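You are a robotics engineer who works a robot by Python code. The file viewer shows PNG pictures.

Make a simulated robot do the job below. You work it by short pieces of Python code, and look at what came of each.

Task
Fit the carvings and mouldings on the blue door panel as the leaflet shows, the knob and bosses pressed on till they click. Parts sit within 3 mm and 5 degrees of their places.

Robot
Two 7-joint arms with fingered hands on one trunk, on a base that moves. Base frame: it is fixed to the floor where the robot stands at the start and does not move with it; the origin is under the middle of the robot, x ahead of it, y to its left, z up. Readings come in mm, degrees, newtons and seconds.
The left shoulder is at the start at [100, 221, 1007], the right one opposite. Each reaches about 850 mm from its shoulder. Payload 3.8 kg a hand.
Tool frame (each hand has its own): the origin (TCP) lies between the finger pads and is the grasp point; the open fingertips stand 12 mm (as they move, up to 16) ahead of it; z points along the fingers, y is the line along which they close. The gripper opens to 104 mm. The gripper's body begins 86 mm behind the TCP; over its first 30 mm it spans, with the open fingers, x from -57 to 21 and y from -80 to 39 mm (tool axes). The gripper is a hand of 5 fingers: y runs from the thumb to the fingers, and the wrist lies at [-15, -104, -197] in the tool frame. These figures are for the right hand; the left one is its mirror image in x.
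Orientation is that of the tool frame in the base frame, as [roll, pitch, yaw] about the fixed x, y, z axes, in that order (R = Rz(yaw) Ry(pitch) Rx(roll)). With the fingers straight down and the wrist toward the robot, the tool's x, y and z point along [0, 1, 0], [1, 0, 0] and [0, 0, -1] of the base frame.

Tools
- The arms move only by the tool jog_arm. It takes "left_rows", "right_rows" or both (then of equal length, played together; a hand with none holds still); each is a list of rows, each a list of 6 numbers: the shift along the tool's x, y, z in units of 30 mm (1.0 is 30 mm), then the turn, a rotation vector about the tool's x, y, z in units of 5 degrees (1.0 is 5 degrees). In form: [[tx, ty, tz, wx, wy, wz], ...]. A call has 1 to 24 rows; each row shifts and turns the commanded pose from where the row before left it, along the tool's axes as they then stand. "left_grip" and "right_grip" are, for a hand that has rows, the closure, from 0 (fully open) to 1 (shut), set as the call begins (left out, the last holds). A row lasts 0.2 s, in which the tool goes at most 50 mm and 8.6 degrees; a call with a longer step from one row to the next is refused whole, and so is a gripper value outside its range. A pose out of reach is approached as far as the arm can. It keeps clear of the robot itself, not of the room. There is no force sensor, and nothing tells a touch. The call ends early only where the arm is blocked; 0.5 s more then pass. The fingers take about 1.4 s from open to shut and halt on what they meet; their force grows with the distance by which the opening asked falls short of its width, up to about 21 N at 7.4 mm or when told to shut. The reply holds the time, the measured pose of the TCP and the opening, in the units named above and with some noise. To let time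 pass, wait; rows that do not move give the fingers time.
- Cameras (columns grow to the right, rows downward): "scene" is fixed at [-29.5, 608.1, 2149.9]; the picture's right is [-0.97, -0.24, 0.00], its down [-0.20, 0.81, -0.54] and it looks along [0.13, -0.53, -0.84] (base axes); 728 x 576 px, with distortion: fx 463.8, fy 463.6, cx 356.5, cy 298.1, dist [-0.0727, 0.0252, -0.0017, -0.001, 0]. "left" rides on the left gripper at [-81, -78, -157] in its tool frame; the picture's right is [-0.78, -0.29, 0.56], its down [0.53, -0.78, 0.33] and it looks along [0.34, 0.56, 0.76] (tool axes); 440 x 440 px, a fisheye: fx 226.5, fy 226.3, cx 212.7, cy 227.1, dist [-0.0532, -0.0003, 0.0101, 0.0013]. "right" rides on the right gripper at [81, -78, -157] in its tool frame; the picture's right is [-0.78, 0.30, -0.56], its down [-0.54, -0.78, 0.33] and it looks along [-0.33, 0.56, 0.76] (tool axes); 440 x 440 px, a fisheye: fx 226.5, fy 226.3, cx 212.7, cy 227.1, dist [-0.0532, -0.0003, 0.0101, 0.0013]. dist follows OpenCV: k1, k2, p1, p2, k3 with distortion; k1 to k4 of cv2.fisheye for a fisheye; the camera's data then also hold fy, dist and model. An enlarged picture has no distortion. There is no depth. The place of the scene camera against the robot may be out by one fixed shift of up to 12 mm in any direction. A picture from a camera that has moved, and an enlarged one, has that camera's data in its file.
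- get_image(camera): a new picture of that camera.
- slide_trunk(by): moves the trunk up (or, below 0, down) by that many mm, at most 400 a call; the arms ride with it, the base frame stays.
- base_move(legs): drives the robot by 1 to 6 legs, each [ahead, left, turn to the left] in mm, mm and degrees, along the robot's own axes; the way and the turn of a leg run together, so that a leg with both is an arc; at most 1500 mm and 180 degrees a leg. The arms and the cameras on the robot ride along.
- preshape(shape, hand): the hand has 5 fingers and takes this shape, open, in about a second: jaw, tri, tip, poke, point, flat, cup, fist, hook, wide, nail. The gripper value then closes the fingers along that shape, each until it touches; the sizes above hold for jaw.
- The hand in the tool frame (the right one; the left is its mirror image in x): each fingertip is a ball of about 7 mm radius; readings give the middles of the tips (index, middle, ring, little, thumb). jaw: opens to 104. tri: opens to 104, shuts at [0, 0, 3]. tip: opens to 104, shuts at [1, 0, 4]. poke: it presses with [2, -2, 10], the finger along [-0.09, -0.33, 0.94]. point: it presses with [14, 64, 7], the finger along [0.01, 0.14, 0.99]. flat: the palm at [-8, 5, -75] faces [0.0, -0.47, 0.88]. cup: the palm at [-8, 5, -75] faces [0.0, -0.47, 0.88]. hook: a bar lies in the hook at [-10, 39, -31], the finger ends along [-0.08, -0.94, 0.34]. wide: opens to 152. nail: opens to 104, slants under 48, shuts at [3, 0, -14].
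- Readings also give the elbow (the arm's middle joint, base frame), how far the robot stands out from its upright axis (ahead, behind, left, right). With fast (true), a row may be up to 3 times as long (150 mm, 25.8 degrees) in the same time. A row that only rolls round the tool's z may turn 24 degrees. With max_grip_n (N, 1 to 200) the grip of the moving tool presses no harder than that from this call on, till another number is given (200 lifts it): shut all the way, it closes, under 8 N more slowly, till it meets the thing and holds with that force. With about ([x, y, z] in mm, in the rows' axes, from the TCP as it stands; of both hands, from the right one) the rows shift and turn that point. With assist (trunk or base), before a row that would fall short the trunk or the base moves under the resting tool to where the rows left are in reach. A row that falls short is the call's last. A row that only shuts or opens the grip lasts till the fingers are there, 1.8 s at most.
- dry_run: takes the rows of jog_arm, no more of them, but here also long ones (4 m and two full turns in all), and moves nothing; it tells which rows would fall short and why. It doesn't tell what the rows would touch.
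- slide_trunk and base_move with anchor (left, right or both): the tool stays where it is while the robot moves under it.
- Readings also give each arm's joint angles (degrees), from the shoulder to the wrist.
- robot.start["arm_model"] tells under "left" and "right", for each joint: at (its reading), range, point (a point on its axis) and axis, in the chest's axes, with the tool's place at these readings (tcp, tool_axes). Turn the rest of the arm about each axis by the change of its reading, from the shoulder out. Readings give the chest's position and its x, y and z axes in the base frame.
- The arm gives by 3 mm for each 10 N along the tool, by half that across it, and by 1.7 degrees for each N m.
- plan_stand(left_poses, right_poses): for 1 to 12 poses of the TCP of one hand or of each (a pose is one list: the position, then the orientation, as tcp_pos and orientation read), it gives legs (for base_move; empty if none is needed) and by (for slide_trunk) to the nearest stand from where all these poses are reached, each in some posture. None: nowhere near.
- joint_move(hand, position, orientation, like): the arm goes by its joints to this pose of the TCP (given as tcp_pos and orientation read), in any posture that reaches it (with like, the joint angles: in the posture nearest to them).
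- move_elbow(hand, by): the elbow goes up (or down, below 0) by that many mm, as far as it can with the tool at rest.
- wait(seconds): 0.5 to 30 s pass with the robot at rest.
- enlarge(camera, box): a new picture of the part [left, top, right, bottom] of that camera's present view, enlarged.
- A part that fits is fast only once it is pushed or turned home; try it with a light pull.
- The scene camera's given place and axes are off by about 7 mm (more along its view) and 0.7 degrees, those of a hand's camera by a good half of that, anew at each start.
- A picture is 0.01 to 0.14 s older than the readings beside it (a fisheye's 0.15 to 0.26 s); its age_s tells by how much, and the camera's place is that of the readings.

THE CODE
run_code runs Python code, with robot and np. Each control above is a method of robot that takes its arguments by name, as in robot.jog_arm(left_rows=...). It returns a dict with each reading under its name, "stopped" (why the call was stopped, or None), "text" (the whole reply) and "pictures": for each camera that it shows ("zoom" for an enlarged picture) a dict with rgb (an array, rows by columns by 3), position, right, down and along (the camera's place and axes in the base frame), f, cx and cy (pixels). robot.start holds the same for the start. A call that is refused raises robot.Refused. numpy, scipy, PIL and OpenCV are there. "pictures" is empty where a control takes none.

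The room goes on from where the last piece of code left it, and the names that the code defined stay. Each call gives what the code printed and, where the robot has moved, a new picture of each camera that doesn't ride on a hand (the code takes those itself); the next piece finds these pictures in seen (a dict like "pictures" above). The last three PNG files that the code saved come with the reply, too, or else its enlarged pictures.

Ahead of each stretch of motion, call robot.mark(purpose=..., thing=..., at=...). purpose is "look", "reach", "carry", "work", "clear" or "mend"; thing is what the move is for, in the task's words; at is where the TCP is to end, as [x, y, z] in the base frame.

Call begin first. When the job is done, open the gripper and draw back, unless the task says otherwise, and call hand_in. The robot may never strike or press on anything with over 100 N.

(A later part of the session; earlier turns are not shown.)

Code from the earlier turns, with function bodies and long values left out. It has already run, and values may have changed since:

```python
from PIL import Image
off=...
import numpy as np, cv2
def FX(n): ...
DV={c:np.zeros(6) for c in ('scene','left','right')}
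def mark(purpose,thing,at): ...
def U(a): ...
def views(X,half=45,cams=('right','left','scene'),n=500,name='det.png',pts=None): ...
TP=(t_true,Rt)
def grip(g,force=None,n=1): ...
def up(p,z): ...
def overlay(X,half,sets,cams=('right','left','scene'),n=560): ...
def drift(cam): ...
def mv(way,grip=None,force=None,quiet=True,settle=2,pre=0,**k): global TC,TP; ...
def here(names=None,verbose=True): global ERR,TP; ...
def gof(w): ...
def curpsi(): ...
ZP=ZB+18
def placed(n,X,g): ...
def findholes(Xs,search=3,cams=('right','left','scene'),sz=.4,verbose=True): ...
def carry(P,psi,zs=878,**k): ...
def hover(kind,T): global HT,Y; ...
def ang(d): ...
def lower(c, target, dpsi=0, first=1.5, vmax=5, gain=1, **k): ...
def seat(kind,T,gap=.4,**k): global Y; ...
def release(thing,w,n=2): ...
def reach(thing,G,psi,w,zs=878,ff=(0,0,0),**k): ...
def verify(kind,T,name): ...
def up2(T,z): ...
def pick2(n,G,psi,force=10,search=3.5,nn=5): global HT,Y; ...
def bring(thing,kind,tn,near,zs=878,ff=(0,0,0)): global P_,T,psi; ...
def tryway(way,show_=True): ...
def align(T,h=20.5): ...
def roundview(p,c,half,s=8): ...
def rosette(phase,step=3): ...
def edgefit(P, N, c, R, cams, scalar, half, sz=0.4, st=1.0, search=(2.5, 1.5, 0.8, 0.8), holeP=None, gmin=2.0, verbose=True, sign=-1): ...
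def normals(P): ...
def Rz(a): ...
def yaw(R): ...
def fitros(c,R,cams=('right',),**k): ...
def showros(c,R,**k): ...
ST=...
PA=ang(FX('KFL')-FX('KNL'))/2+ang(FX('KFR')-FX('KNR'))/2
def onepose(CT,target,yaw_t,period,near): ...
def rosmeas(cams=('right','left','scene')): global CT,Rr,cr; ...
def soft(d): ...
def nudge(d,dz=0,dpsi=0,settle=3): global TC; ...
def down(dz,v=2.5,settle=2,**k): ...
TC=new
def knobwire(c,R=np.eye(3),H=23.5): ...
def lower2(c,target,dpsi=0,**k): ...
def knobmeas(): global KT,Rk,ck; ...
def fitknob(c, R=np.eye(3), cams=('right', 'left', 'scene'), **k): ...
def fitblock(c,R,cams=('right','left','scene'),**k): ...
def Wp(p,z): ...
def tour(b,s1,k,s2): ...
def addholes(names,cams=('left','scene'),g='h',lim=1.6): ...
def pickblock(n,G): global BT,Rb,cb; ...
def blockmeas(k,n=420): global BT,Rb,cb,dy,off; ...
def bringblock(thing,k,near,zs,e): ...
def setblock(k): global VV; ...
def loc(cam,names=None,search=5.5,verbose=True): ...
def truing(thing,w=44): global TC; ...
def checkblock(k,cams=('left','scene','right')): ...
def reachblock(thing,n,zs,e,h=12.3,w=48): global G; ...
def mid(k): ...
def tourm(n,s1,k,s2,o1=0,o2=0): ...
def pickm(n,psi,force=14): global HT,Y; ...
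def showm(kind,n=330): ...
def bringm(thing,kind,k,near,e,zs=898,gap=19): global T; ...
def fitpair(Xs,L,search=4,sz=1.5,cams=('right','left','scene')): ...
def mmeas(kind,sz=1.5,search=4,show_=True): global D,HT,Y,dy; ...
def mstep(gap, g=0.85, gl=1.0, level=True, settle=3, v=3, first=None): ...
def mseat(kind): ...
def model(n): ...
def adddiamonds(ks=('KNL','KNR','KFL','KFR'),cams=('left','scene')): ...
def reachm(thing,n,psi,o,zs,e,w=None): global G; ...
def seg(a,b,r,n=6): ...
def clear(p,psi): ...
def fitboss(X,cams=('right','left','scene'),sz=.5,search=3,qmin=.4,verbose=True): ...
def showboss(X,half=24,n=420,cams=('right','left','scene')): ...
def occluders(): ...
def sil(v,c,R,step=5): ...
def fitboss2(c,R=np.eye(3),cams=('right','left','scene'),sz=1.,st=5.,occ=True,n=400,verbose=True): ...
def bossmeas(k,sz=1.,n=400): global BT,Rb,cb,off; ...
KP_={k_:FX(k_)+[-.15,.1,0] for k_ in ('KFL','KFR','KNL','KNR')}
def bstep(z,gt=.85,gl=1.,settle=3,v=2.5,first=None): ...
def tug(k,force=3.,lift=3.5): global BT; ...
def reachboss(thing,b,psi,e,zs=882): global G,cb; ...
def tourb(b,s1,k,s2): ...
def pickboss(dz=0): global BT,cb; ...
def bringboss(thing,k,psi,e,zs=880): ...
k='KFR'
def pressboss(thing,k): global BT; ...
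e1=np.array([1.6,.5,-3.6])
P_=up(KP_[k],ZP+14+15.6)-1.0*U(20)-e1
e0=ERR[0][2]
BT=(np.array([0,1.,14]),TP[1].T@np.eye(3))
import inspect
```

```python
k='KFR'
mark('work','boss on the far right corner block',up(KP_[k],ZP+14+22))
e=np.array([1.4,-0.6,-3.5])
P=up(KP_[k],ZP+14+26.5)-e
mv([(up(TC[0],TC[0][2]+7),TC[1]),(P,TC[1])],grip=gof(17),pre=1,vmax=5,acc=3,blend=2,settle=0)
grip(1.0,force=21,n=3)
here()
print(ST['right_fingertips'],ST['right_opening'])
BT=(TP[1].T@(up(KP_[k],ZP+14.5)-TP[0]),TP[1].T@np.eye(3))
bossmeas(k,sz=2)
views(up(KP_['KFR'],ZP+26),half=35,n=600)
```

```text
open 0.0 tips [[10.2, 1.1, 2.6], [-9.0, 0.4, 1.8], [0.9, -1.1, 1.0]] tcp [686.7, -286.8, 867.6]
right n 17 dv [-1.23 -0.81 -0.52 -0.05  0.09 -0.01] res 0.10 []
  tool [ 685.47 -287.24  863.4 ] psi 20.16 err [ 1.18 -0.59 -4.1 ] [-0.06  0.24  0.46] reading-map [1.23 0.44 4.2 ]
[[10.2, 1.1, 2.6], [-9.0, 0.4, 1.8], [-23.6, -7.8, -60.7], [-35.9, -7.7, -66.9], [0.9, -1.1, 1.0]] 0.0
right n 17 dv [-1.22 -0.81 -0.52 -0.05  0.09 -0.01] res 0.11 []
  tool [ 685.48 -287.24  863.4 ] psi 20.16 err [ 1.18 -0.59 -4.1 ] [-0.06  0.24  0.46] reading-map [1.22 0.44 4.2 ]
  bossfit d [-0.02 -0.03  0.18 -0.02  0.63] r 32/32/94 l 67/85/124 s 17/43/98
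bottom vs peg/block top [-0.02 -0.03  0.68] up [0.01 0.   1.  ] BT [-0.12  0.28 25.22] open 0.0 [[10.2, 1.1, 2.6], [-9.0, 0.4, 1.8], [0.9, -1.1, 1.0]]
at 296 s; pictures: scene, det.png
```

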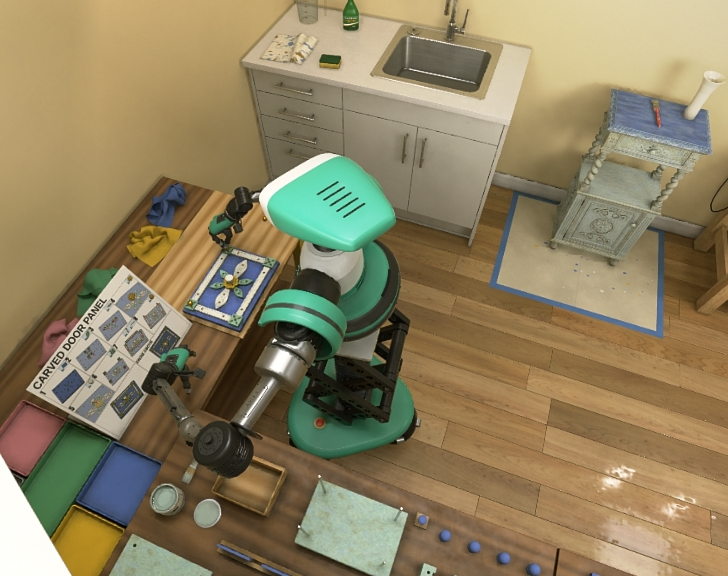

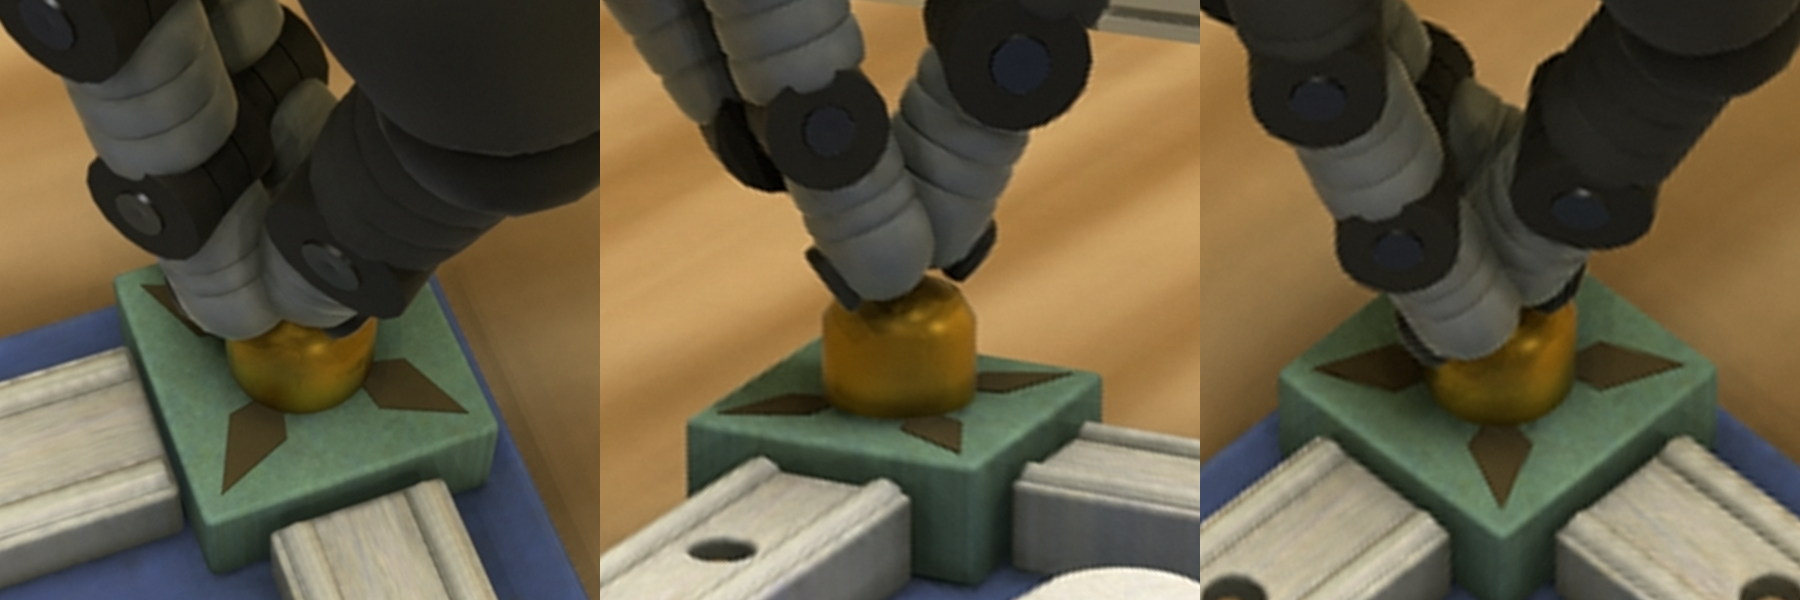

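```python
e0=ERR[0][2]
down(10.5,v=3)
here(verbose=False)
BT=(TP[1].T@(up(KP_[k],ZP+14.2)-TP[0]),TP[1].T@np.eye(3))
bossmeas(k,sz=2);print('press N',(ERR[0][2]-e0)/.3)
views(up(KP_['KFR'],ZP+22),half=35,n=600)
```

```text
right n 17 dv [-2.06 -0.97 -1.68 -0.09  0.1  -0.05] res 0.12 []
  tool [ 686.22 -285.75  858.56] psi 20.20 err [1.93 0.9  1.56] [ 0.13 -0.2   0.5 ] reading-map [ 1.28 -0.05  4.34]
  bossfit d [ 0.05 -0.09  0.27 -0.42  1.19] r 35/38/94 l 53/74/124 s 24/48/98
bottom vs peg/block top [ 0.05 -0.09  0.47] up [0.02 0.01 1.  ] BT [-1.35 -1.08 20.58] open 0.0 [[10.5, 1.0, 4.1], [-9.9, -7.0, -0.5], [0.5, 6.1, -1.2]]
press N 18.866607197255313
at 298 s; pictures: scene, det.png
```

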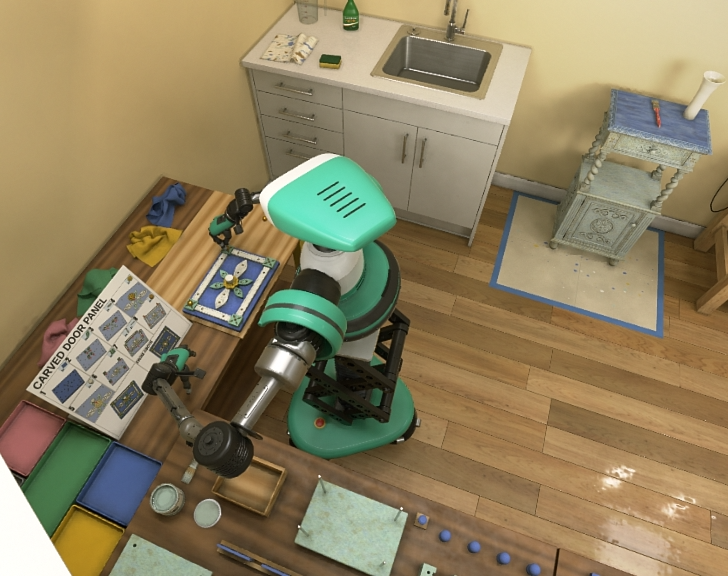

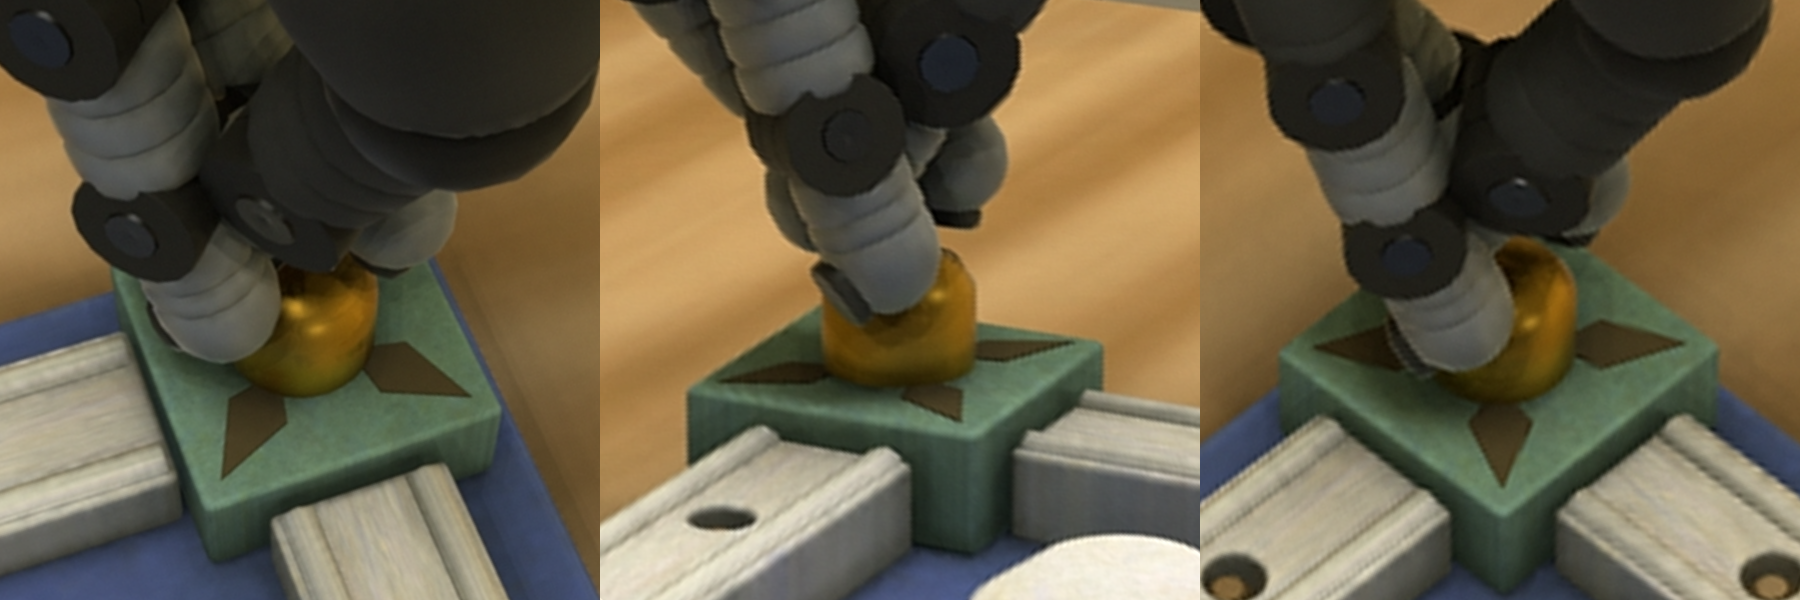

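```python
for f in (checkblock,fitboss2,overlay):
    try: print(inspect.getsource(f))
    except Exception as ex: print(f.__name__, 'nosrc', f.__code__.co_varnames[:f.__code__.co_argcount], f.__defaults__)
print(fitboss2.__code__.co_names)
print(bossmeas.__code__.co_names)
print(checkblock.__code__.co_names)
for kk in ('KFL','KFR'):
    c_,R_=fitboss2(up(KP_[kk],ZP+14),cams=('left','scene'),sz=2,st=.05)
    print(kk,c_-up(KP_[kk],ZP+14))
```

```text
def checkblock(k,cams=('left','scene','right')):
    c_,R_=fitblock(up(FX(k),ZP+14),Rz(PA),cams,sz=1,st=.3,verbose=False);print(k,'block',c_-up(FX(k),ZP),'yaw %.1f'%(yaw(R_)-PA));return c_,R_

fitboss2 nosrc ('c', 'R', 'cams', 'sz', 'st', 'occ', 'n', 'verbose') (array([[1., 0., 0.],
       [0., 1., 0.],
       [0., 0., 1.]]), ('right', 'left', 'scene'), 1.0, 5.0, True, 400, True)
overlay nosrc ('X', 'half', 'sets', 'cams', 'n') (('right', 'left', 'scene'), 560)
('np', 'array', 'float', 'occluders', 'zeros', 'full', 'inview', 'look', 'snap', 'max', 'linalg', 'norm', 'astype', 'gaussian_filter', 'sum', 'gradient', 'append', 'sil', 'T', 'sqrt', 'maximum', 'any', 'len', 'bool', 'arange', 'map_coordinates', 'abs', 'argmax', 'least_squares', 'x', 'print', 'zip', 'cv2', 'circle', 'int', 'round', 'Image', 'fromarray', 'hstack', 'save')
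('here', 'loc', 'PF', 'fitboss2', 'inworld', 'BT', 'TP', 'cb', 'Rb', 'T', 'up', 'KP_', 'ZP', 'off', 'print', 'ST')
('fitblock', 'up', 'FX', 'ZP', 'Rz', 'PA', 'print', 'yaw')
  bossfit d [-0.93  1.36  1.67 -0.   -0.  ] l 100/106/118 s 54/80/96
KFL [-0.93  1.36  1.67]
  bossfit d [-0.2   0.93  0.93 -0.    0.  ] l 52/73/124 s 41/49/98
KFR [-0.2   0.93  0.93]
at 298 s; pictures: det.png
```

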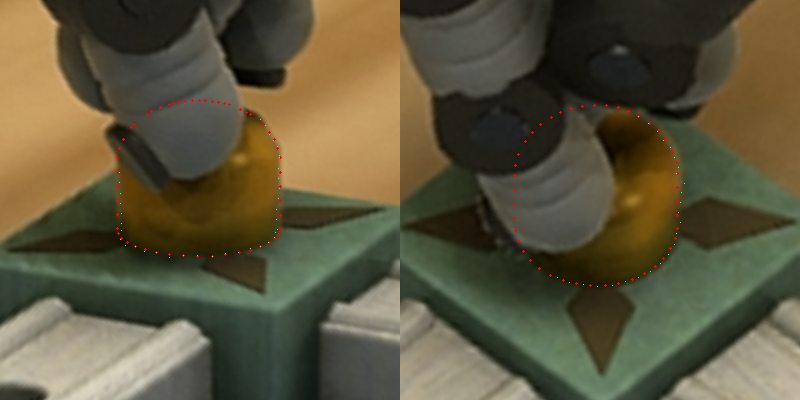

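```python
here(verbose=False);loc('left')
for cams in (('left','right','scene'),('left','right')):
    c1,R1=fitblock(up(FX('KFR'),ZP+14),Rz(PA),cams,sz=1,st=.3,verbose=True)
    c2,R2=fitboss2(up(KP_['KFR'],ZP+14),cams=cams,sz=2,st=.05)
    print(cams,'block',c1,'boss',c2,'diff',c2-c1)
views(up(KP_['KFR'],ZP+16),half=22,n=660)
```

```text
left n 22 dv [-0.32  1.41 -1.5   0.01  0.24  0.08] res 0.13 []
  edgefit d [-0.12  0.13 -0.55 -0.2   0.15  1.01] l 57/144 r 59/144 s 59/144
  bossfit d [ 0.15 -0.1   0.5   0.    0.  ] l 53/74/124 r 36/37/94 s 17/47/98
('left', 'right', 'scene') block [ 685.72 -287.22  836.96] boss [ 685.84 -287.35  838.  ] diff [ 0.12 -0.13  1.04]
  edgefit d [-0.06  0.05 -0.47 -0.2   0.11  1.11] l 58/144 r 71/144
  bossfit d [ 0.18 -0.17  0.51  0.    0.  ] l 52/74/124 r 38/38/94
('left', 'right') block [ 685.79 -287.3   837.03] boss [ 685.87 -287.41  838.01] diff [ 0.09 -0.11  0.98]
at 298 s; pictures: det.png
```

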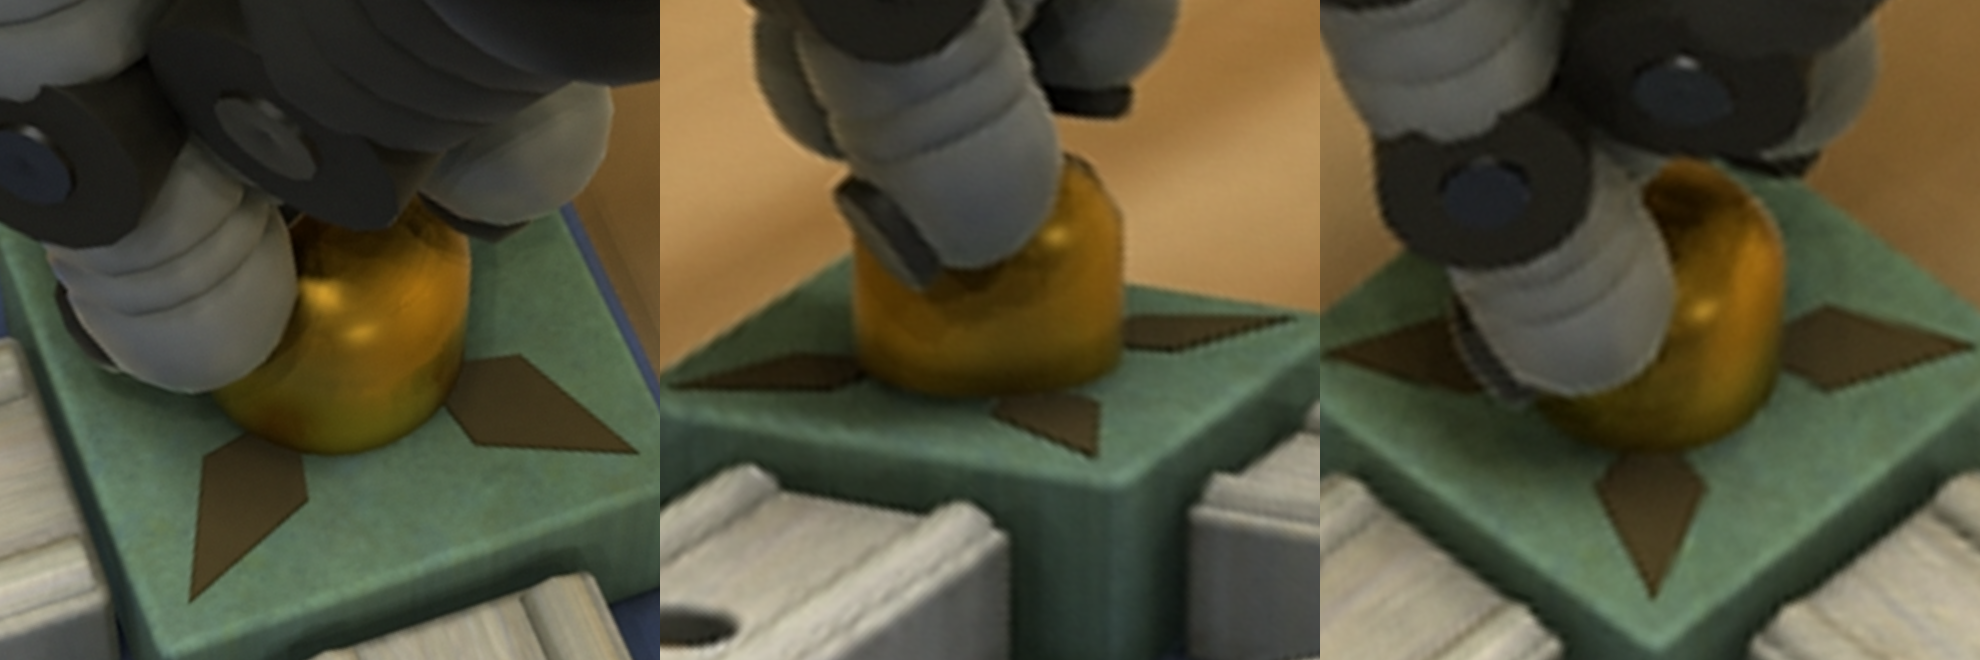

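```python
for cams in (('left','right','scene'),('left','scene')):
    c1,R1=fitblock(up(FX('KFL'),ZP+14),Rz(PA),cams,sz=1,st=.3,verbose=True)
    c2,R2=fitboss2(up(KP_['KFL'],ZP+14),cams=cams,sz=2,st=.05)
    print(cams,'block',c1,'boss',c2,'diff',c2-c1)
views(up(KP_['KFL'],ZP+16),half=22,n=660)
```

```text
edgefit d [-0.77 -0.   -0.32  0.18 -0.25  0.38] l 72/144 r 96/144 s 55/144
  bossfit d [ 0.09  0.28  0.85  0.   -0.  ] l 104/106/118 r 105/105/108 s 14/72/96
('left', 'right', 'scene') block [712.04 -38.37 837.18] boss [712.75 -37.99 838.36] diff [0.71 0.38 1.17]
  edgefit d [-2.    0.94  0.78 -0.07 -0.18  0.2 ] l 78/144 s 106/144
  bossfit d [-0.94  1.36  1.68 -0.    0.  ] l 97/104/118 s 53/80/96
('left', 'scene') block [710.82 -37.43 838.28] boss [711.72 -36.91 839.18] diff [0.9  0.52 0.9 ]
at 298 s; pictures: det.png
```

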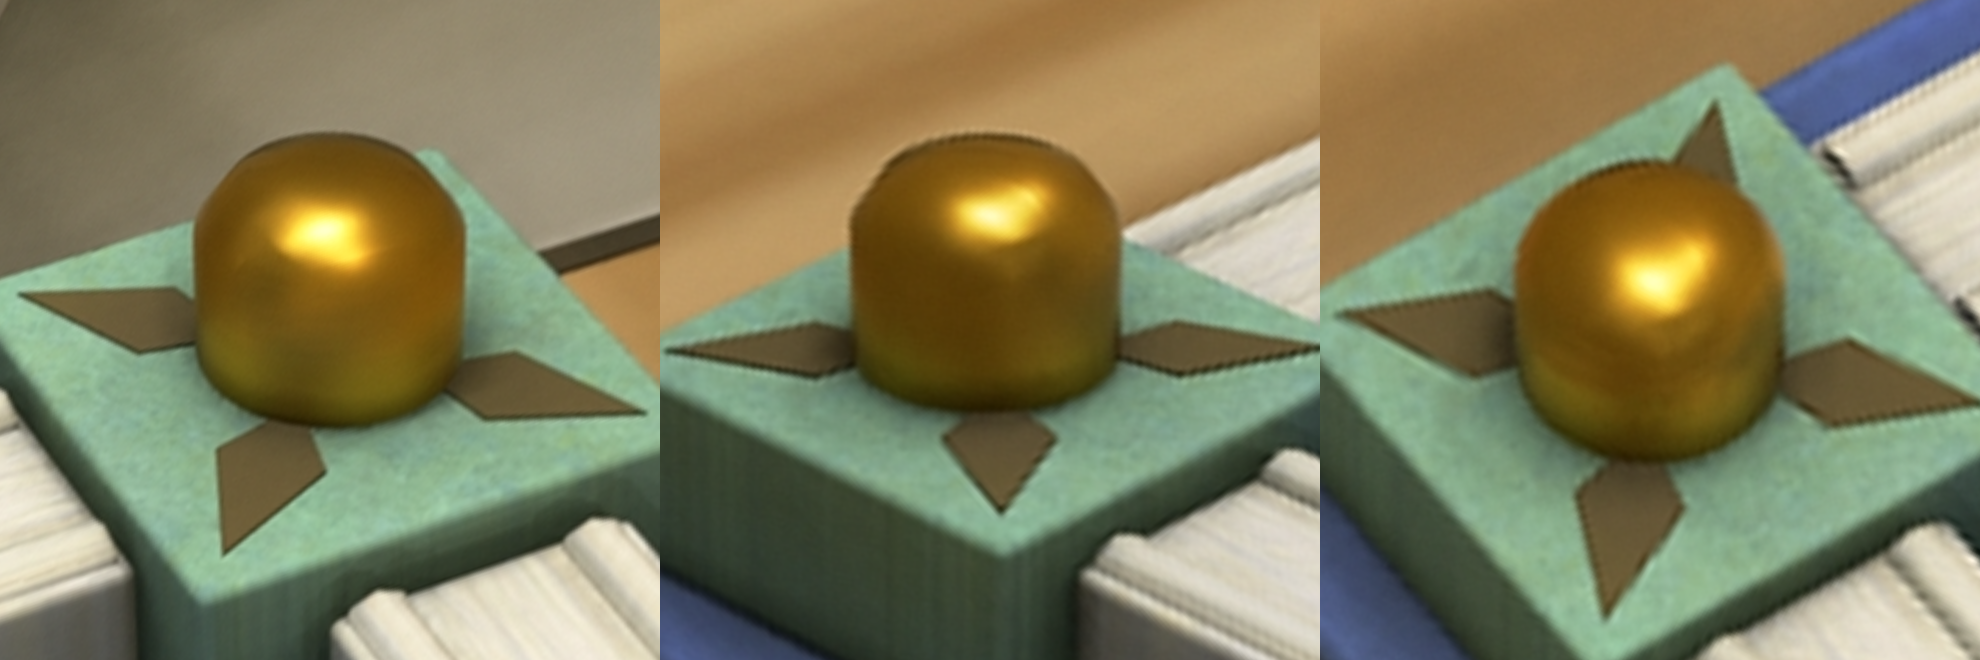

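```python
down(3,v=3)
here(verbose=False)
BT=(TP[1].T@(up(KP_[k],ZP+14.4)-TP[0]),TP[1].T@np.eye(3))
bossmeas(k,sz=2);print('press N',(ERR[0][2]-e0)/.3)
views(up(KP_['KFR'],ZP+16),half=22,n=660)
```

```text
right n 16 dv [-3.11 -1.36 -2.27  0.08 -0.04 -0.21] res 0.12 []
  tool [ 686.96 -283.43  855.52] psi 20.07 err [2.66 3.22 1.52] [-0.31 -0.08  0.37] reading-map [ 1.04 -2.17  2.28]
  bossfit d [ 0.29 -0.37  0.01 -0.98 -0.68] r 31/31/94 l 51/60/123 s 3/12/98
bottom vs peg/block top [ 0.29 -0.37  0.41] up [-0.01  0.02  1.  ] BT [-3.5  -2.34 17.63] open 0.0 [[10.7, -2.7, 2.6], [-10.0, -7.9, -3.0], [0.2, 9.7, -3.0]]
press N 18.73975792981734
at 300 s; pictures: scene, det.png
```

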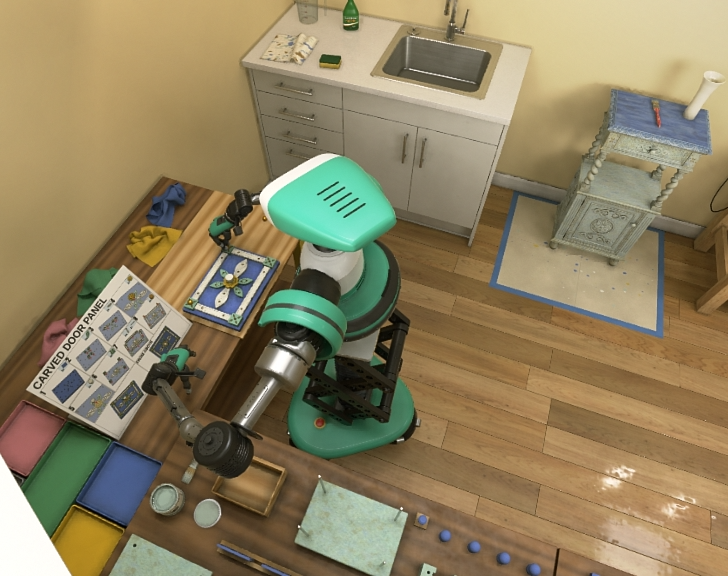

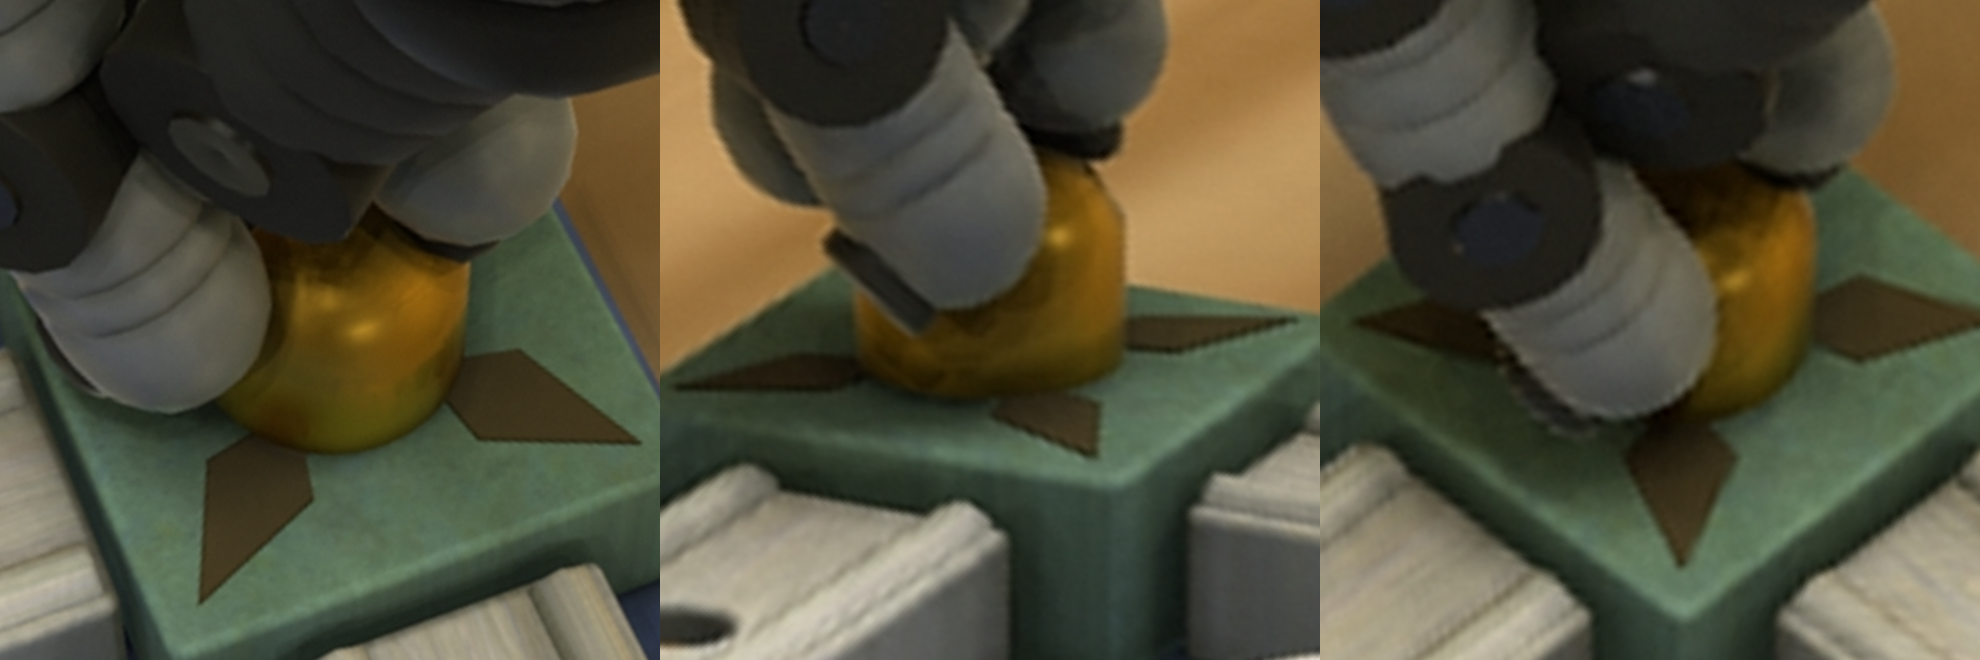

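```python
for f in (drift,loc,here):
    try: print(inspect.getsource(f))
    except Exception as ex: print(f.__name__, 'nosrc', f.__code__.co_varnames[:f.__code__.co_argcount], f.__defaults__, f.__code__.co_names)
try: print(drift('scene'))
except Exception as ex: print('err',ex)
loc('left')
z=robot.enlarge(camera='scene',box=[160,180,320,340])
Image.fromarray(z['pictures']['zoom']['rgb']).save('a.png')
z=robot.get_image(camera='left')
Image.fromarray(z['pictures']['left']['rgb']).resize((880,880)).save('b.png')
z=robot.get_image(camera='right')
Image.fromarray(z['pictures']['right']['rgb']).resize((880,880)).save('c.png')
```

```text
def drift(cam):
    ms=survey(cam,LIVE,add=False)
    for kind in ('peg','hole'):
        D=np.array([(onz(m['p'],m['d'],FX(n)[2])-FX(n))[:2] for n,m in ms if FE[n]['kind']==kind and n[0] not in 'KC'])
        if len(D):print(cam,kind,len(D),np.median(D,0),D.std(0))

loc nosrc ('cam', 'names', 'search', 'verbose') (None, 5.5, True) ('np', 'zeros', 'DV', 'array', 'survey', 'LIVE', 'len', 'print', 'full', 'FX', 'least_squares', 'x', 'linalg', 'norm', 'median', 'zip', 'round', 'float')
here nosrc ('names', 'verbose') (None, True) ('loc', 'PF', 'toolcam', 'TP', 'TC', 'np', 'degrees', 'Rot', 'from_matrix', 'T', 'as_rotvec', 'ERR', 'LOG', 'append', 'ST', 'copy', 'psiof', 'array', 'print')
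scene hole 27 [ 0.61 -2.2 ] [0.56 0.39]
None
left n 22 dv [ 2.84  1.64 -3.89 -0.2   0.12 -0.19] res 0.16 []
at 300 s; pictures: a.png, b.png, c.png
```

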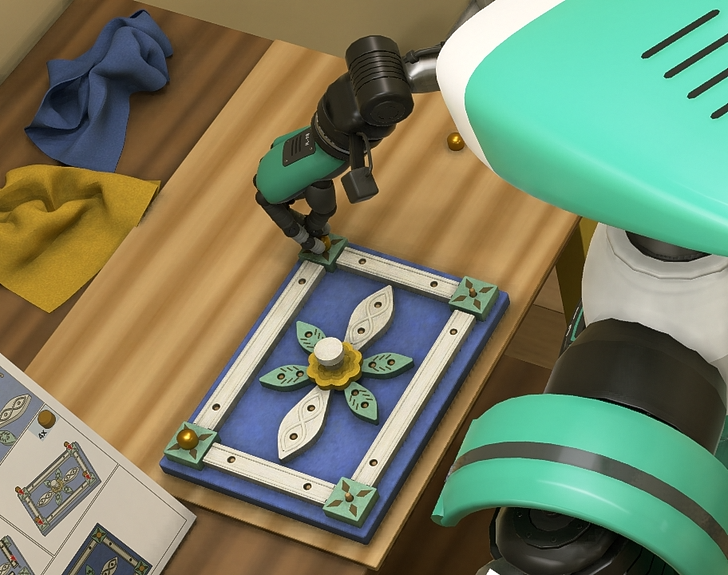

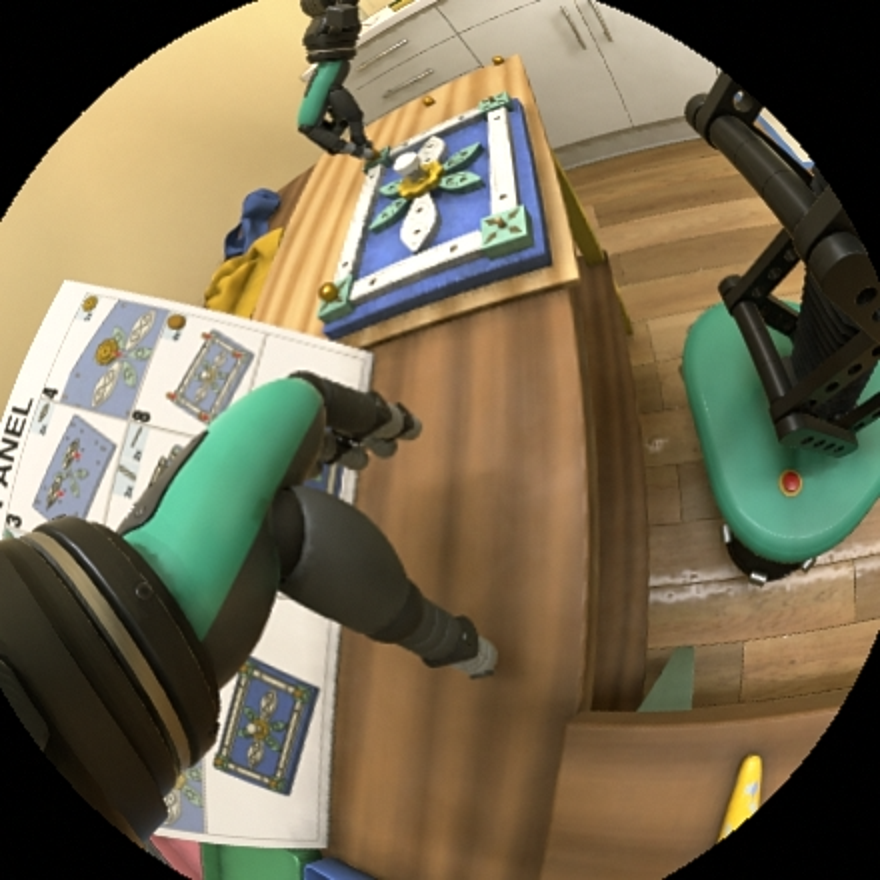

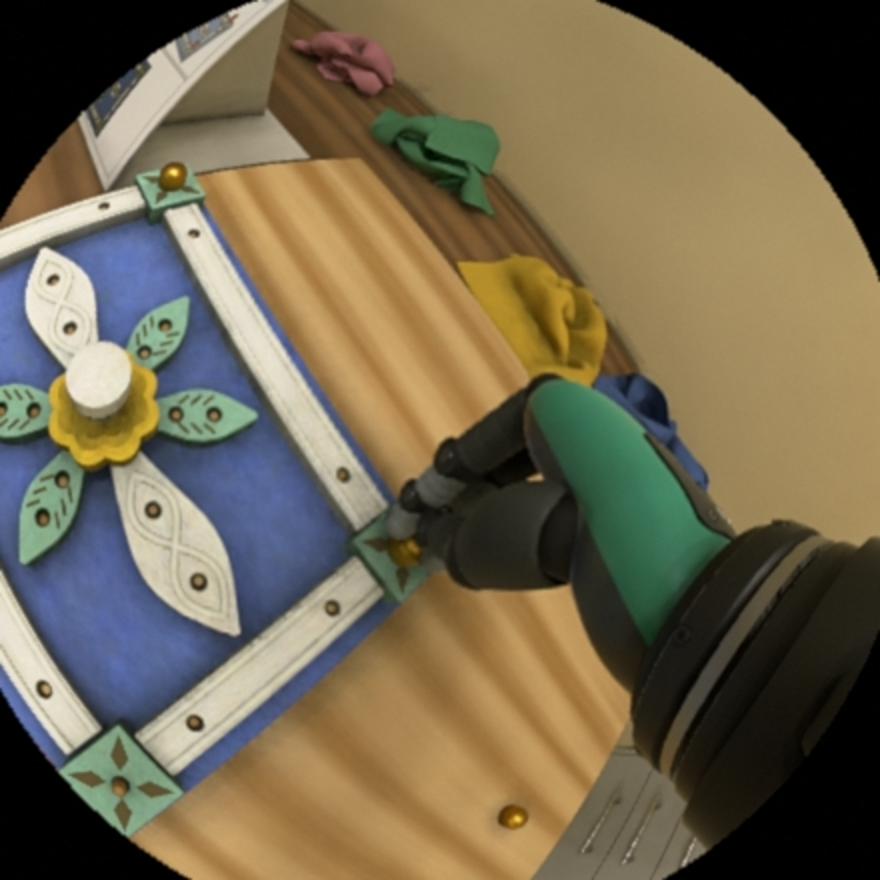

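```python
mark('work','light pull on the boss of the far right corner block',up(KP_[k],ZP+14+12))
mv([(TC[0]+[0,0,9],TC[1])],vmax=4,acc=3,settle=0)
grip(gof(25),force=21,n=3)
here()
drift('scene');loc('left')
print(ST['right_fingertips'],ST['right_opening'])
views(up(KP_['KFR'],ZP+20),half=35,n=600)
```

```text
open 10.1 tips [[8.3, 2.4, -0.7], [-9.3, -3.7, -5.8], [-0.2, 8.7, -5.7]] tcp [687.8, -286.5, 864.1]
right n 17 dv [-1.23 -2.11 -0.16  0.09 -0.03 -0.25] res 0.13 []
  tool [ 686.3  -283.52  859.51] psi 20.14 err [ 2.    3.12 -3.49] [-0.39  0.31  0.44] reading-map [ 1.5  -2.98  4.59]
scene hole 27 [ 0.64 -2.23] [0.56 0.41]
left n 22 dv [ 2.38  1.89 -3.62 -0.2   0.17 -0.22] res 0.13 []
[[8.3, 2.4, -0.7], [-9.3, -3.7, -5.8], [-25.4, -7.1, -56.1], [-35.4, -8.0, -61.5], [-0.2, 8.7, -5.7]] 10.1
at 321 s; pictures: scene, det.png
```

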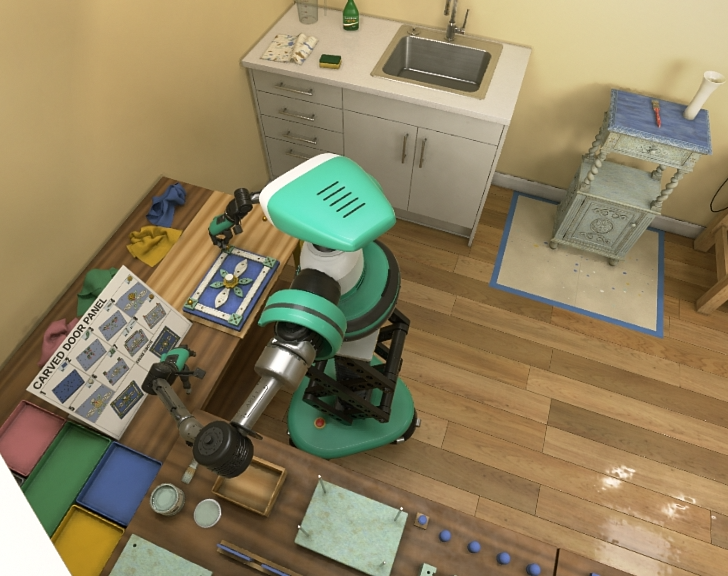

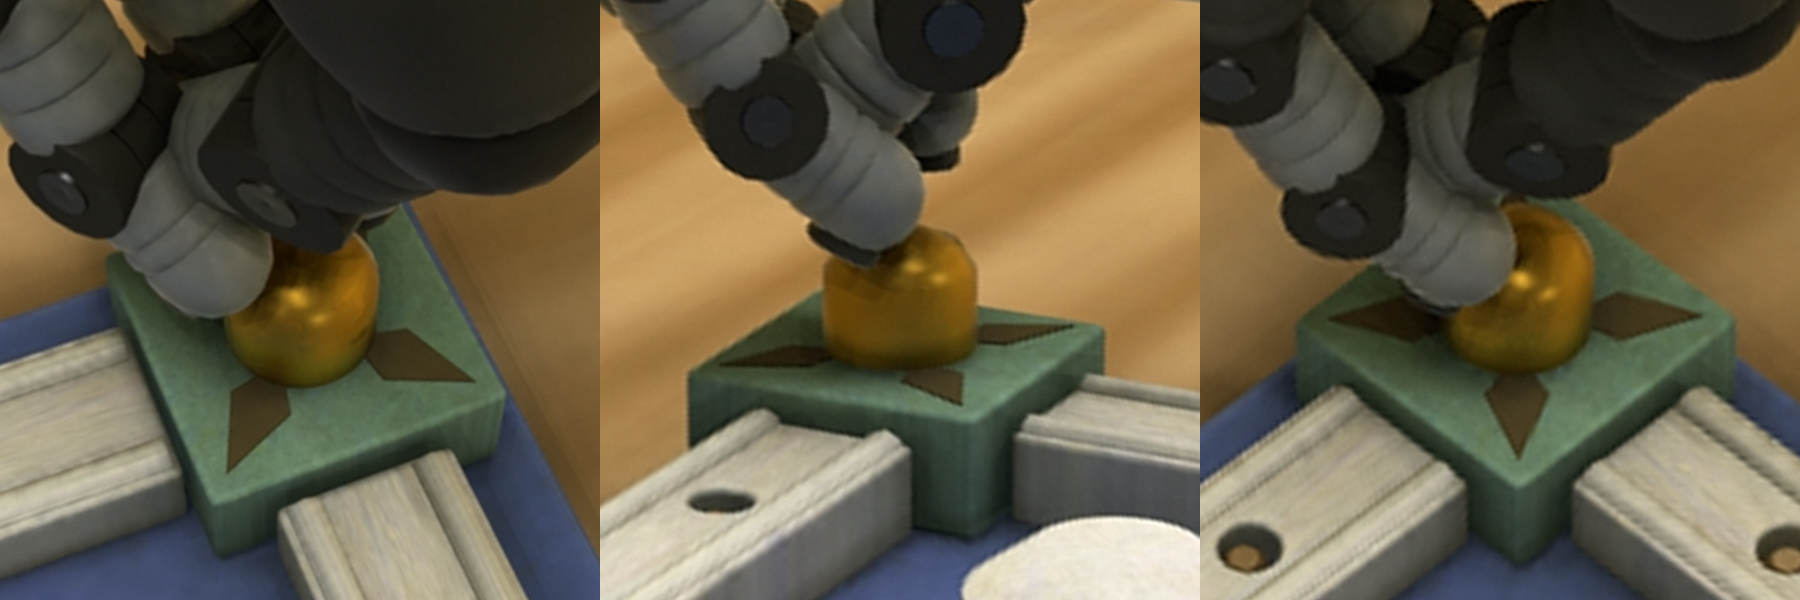

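```python
mark('mend','free the crossed fingertips over the boss',up(KP_[k],ZP+14+29))
mv([(TC[0]+[-0.6,-3.2,7],TC[1])],grip=gof(60),force=200,vmax=4,acc=3,settle=3)
print(ST['t'],ST['right_fingertips'],ST['right_opening'])
here()
views(up(KP_['KFR'],ZP+30),half=50,n=600)
```

```text
322.4 [[8.3, 37.0, 4.2], [-8.9, 37.2, 4.0], [-25.4, -7.1, -56.1], [-35.4, -8.0, -61.5], [-1.2, -38.5, 2.0]] 61.1
right n 17 dv [-2.32 -2.33 -1.84  0.09 -0.01 -0.25] res 0.11 []
  tool [ 685.88 -287.28  866.43] psi 20.15 err [ 2.19  2.57 -3.58] [-0.3   0.34  0.45] reading-map [ 1.82 -2.32  5.07]
at 322 s; pictures: scene, det.png
```

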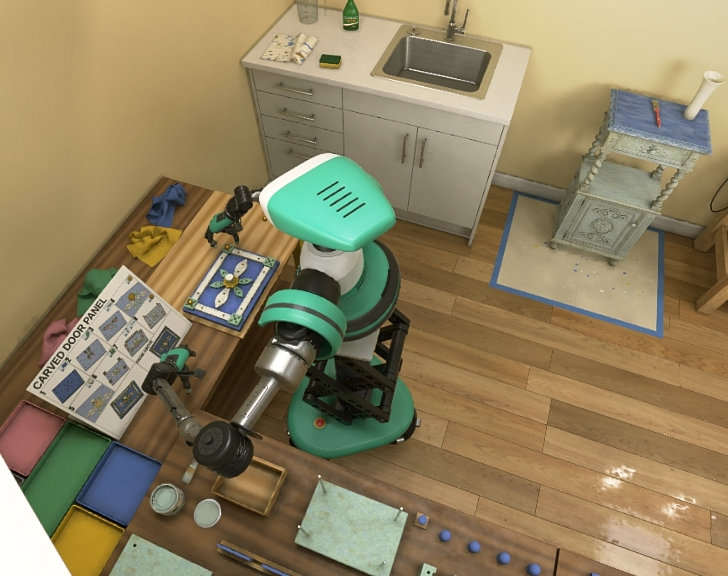

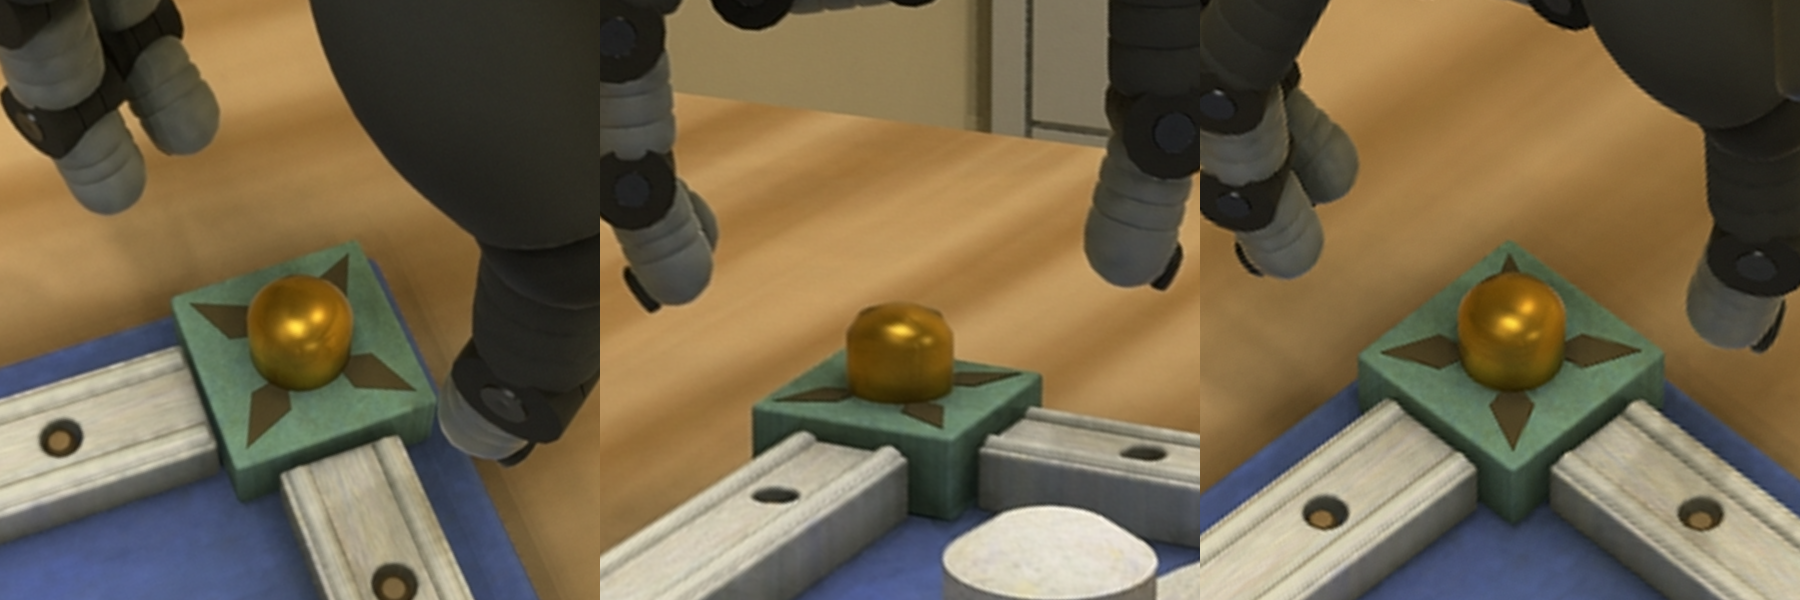

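```python
print(DV)
try: loc('scene');drift('scene')
except Exception as ex: print('err',ex)
mark('work','light pull on the boss of the far right corner block',up(KP_[k],ZP+14+12))
G=up(KP_[k],ZP+14+12.0)-.8*U(20)
mv([(TC[0]+(G-TP[0]),TC[1])],grip=gof(25),vmax=5,acc=2,vend=3,settle=2)
here()
grip(1.0,force=3,n=7)
here();print(ST['t'],ST['right_fingertips'],ST['right_opening'])
BT=(TP[1].T@(up(KP_[k],ZP+14.4)-TP[0]),TP[1].T@np.eye(3));bossmeas(k,sz=2)
views(up(KP_['KFR'],ZP+18),half=26,n=600)
```

```text
{'scene': array([-0.02, -0.04,  0.  , -0.  ,  0.  ,  0.  ]), 'left': array([ 2.38,  1.89, -3.62, -0.2 ,  0.17, -0.22]), 'right': array([-2.32, -2.33, -1.84,  0.09, -0.01, -0.25])}
scene n 27 dv [ 0.09  0.24 -0.1  -0.04 -0.01 -0.11] res 0.37 [('hpFr', 0.9), ('dKNL0', 0.9), ('dKNL1', 1.0), ('dKNL2', 0.8), ('dKNL3', 0.8), ('hpNl', 0.6)]
scene hole 27 [-0.14  0.05] [0.44 0.29]
right n 17 dv [-2.78 -1.68 -2.08  0.04 -0.04 -0.31] res 0.11 []
  tool [ 684.77 -287.91  850.07] psi 20.14 err [ 2.01  2.18 -3.01] [-0.34  0.29  0.44] reading-map [ 2.53 -2.89  4.43]
open 9.9 tips [[8.8, 12.9, 4.0], [-8.3, 12.7, 3.5], [-0.5, -14.3, 2.9]] tcp [687.1, -290.8, 854.8]
right n 17 dv [-2.81 -1.64 -2.02  0.06 -0.03 -0.3 ] res 0.10 []
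  tool [ 684.64 -287.88  850.33] psi 20.13 err [ 1.88  2.21 -2.75] [-0.32  0.25  0.43] reading-map [ 2.46 -2.92  4.47]
325.8 [[8.8, 12.9, 4.0], [-8.3, 12.7, 3.5], [-24.6, -6.2, -59.6], [-37.1, -6.8, -66.1], [-0.5, -14.3, 2.9]] 9.9
right n 17 dv [-2.81 -1.63 -2.02  0.06 -0.03 -0.3 ] res 0.10 []
  tool [ 684.64 -287.88  850.33] psi 20.13 err [ 1.88  2.21 -2.75] [-0.32  0.25  0.43] reading-map [ 2.46 -2.92  4.47]
  bossfit d [ 0.37 -0.18 -0.21  1.57 -0.11] r 29/41/96 l 58/68/124 s 26/44/98
bottom vs peg/block top [ 0.37 -0.19  0.19] up [-0.   -0.03  1.  ] BT [-0.03  1.57 12.62] open 9.9 [[8.8, 12.9, 4.0], [-8.3, 12.7, 3.5], [-0.5, -14.3, 2.9]]
at 326 s; pictures: scene, det.png
```

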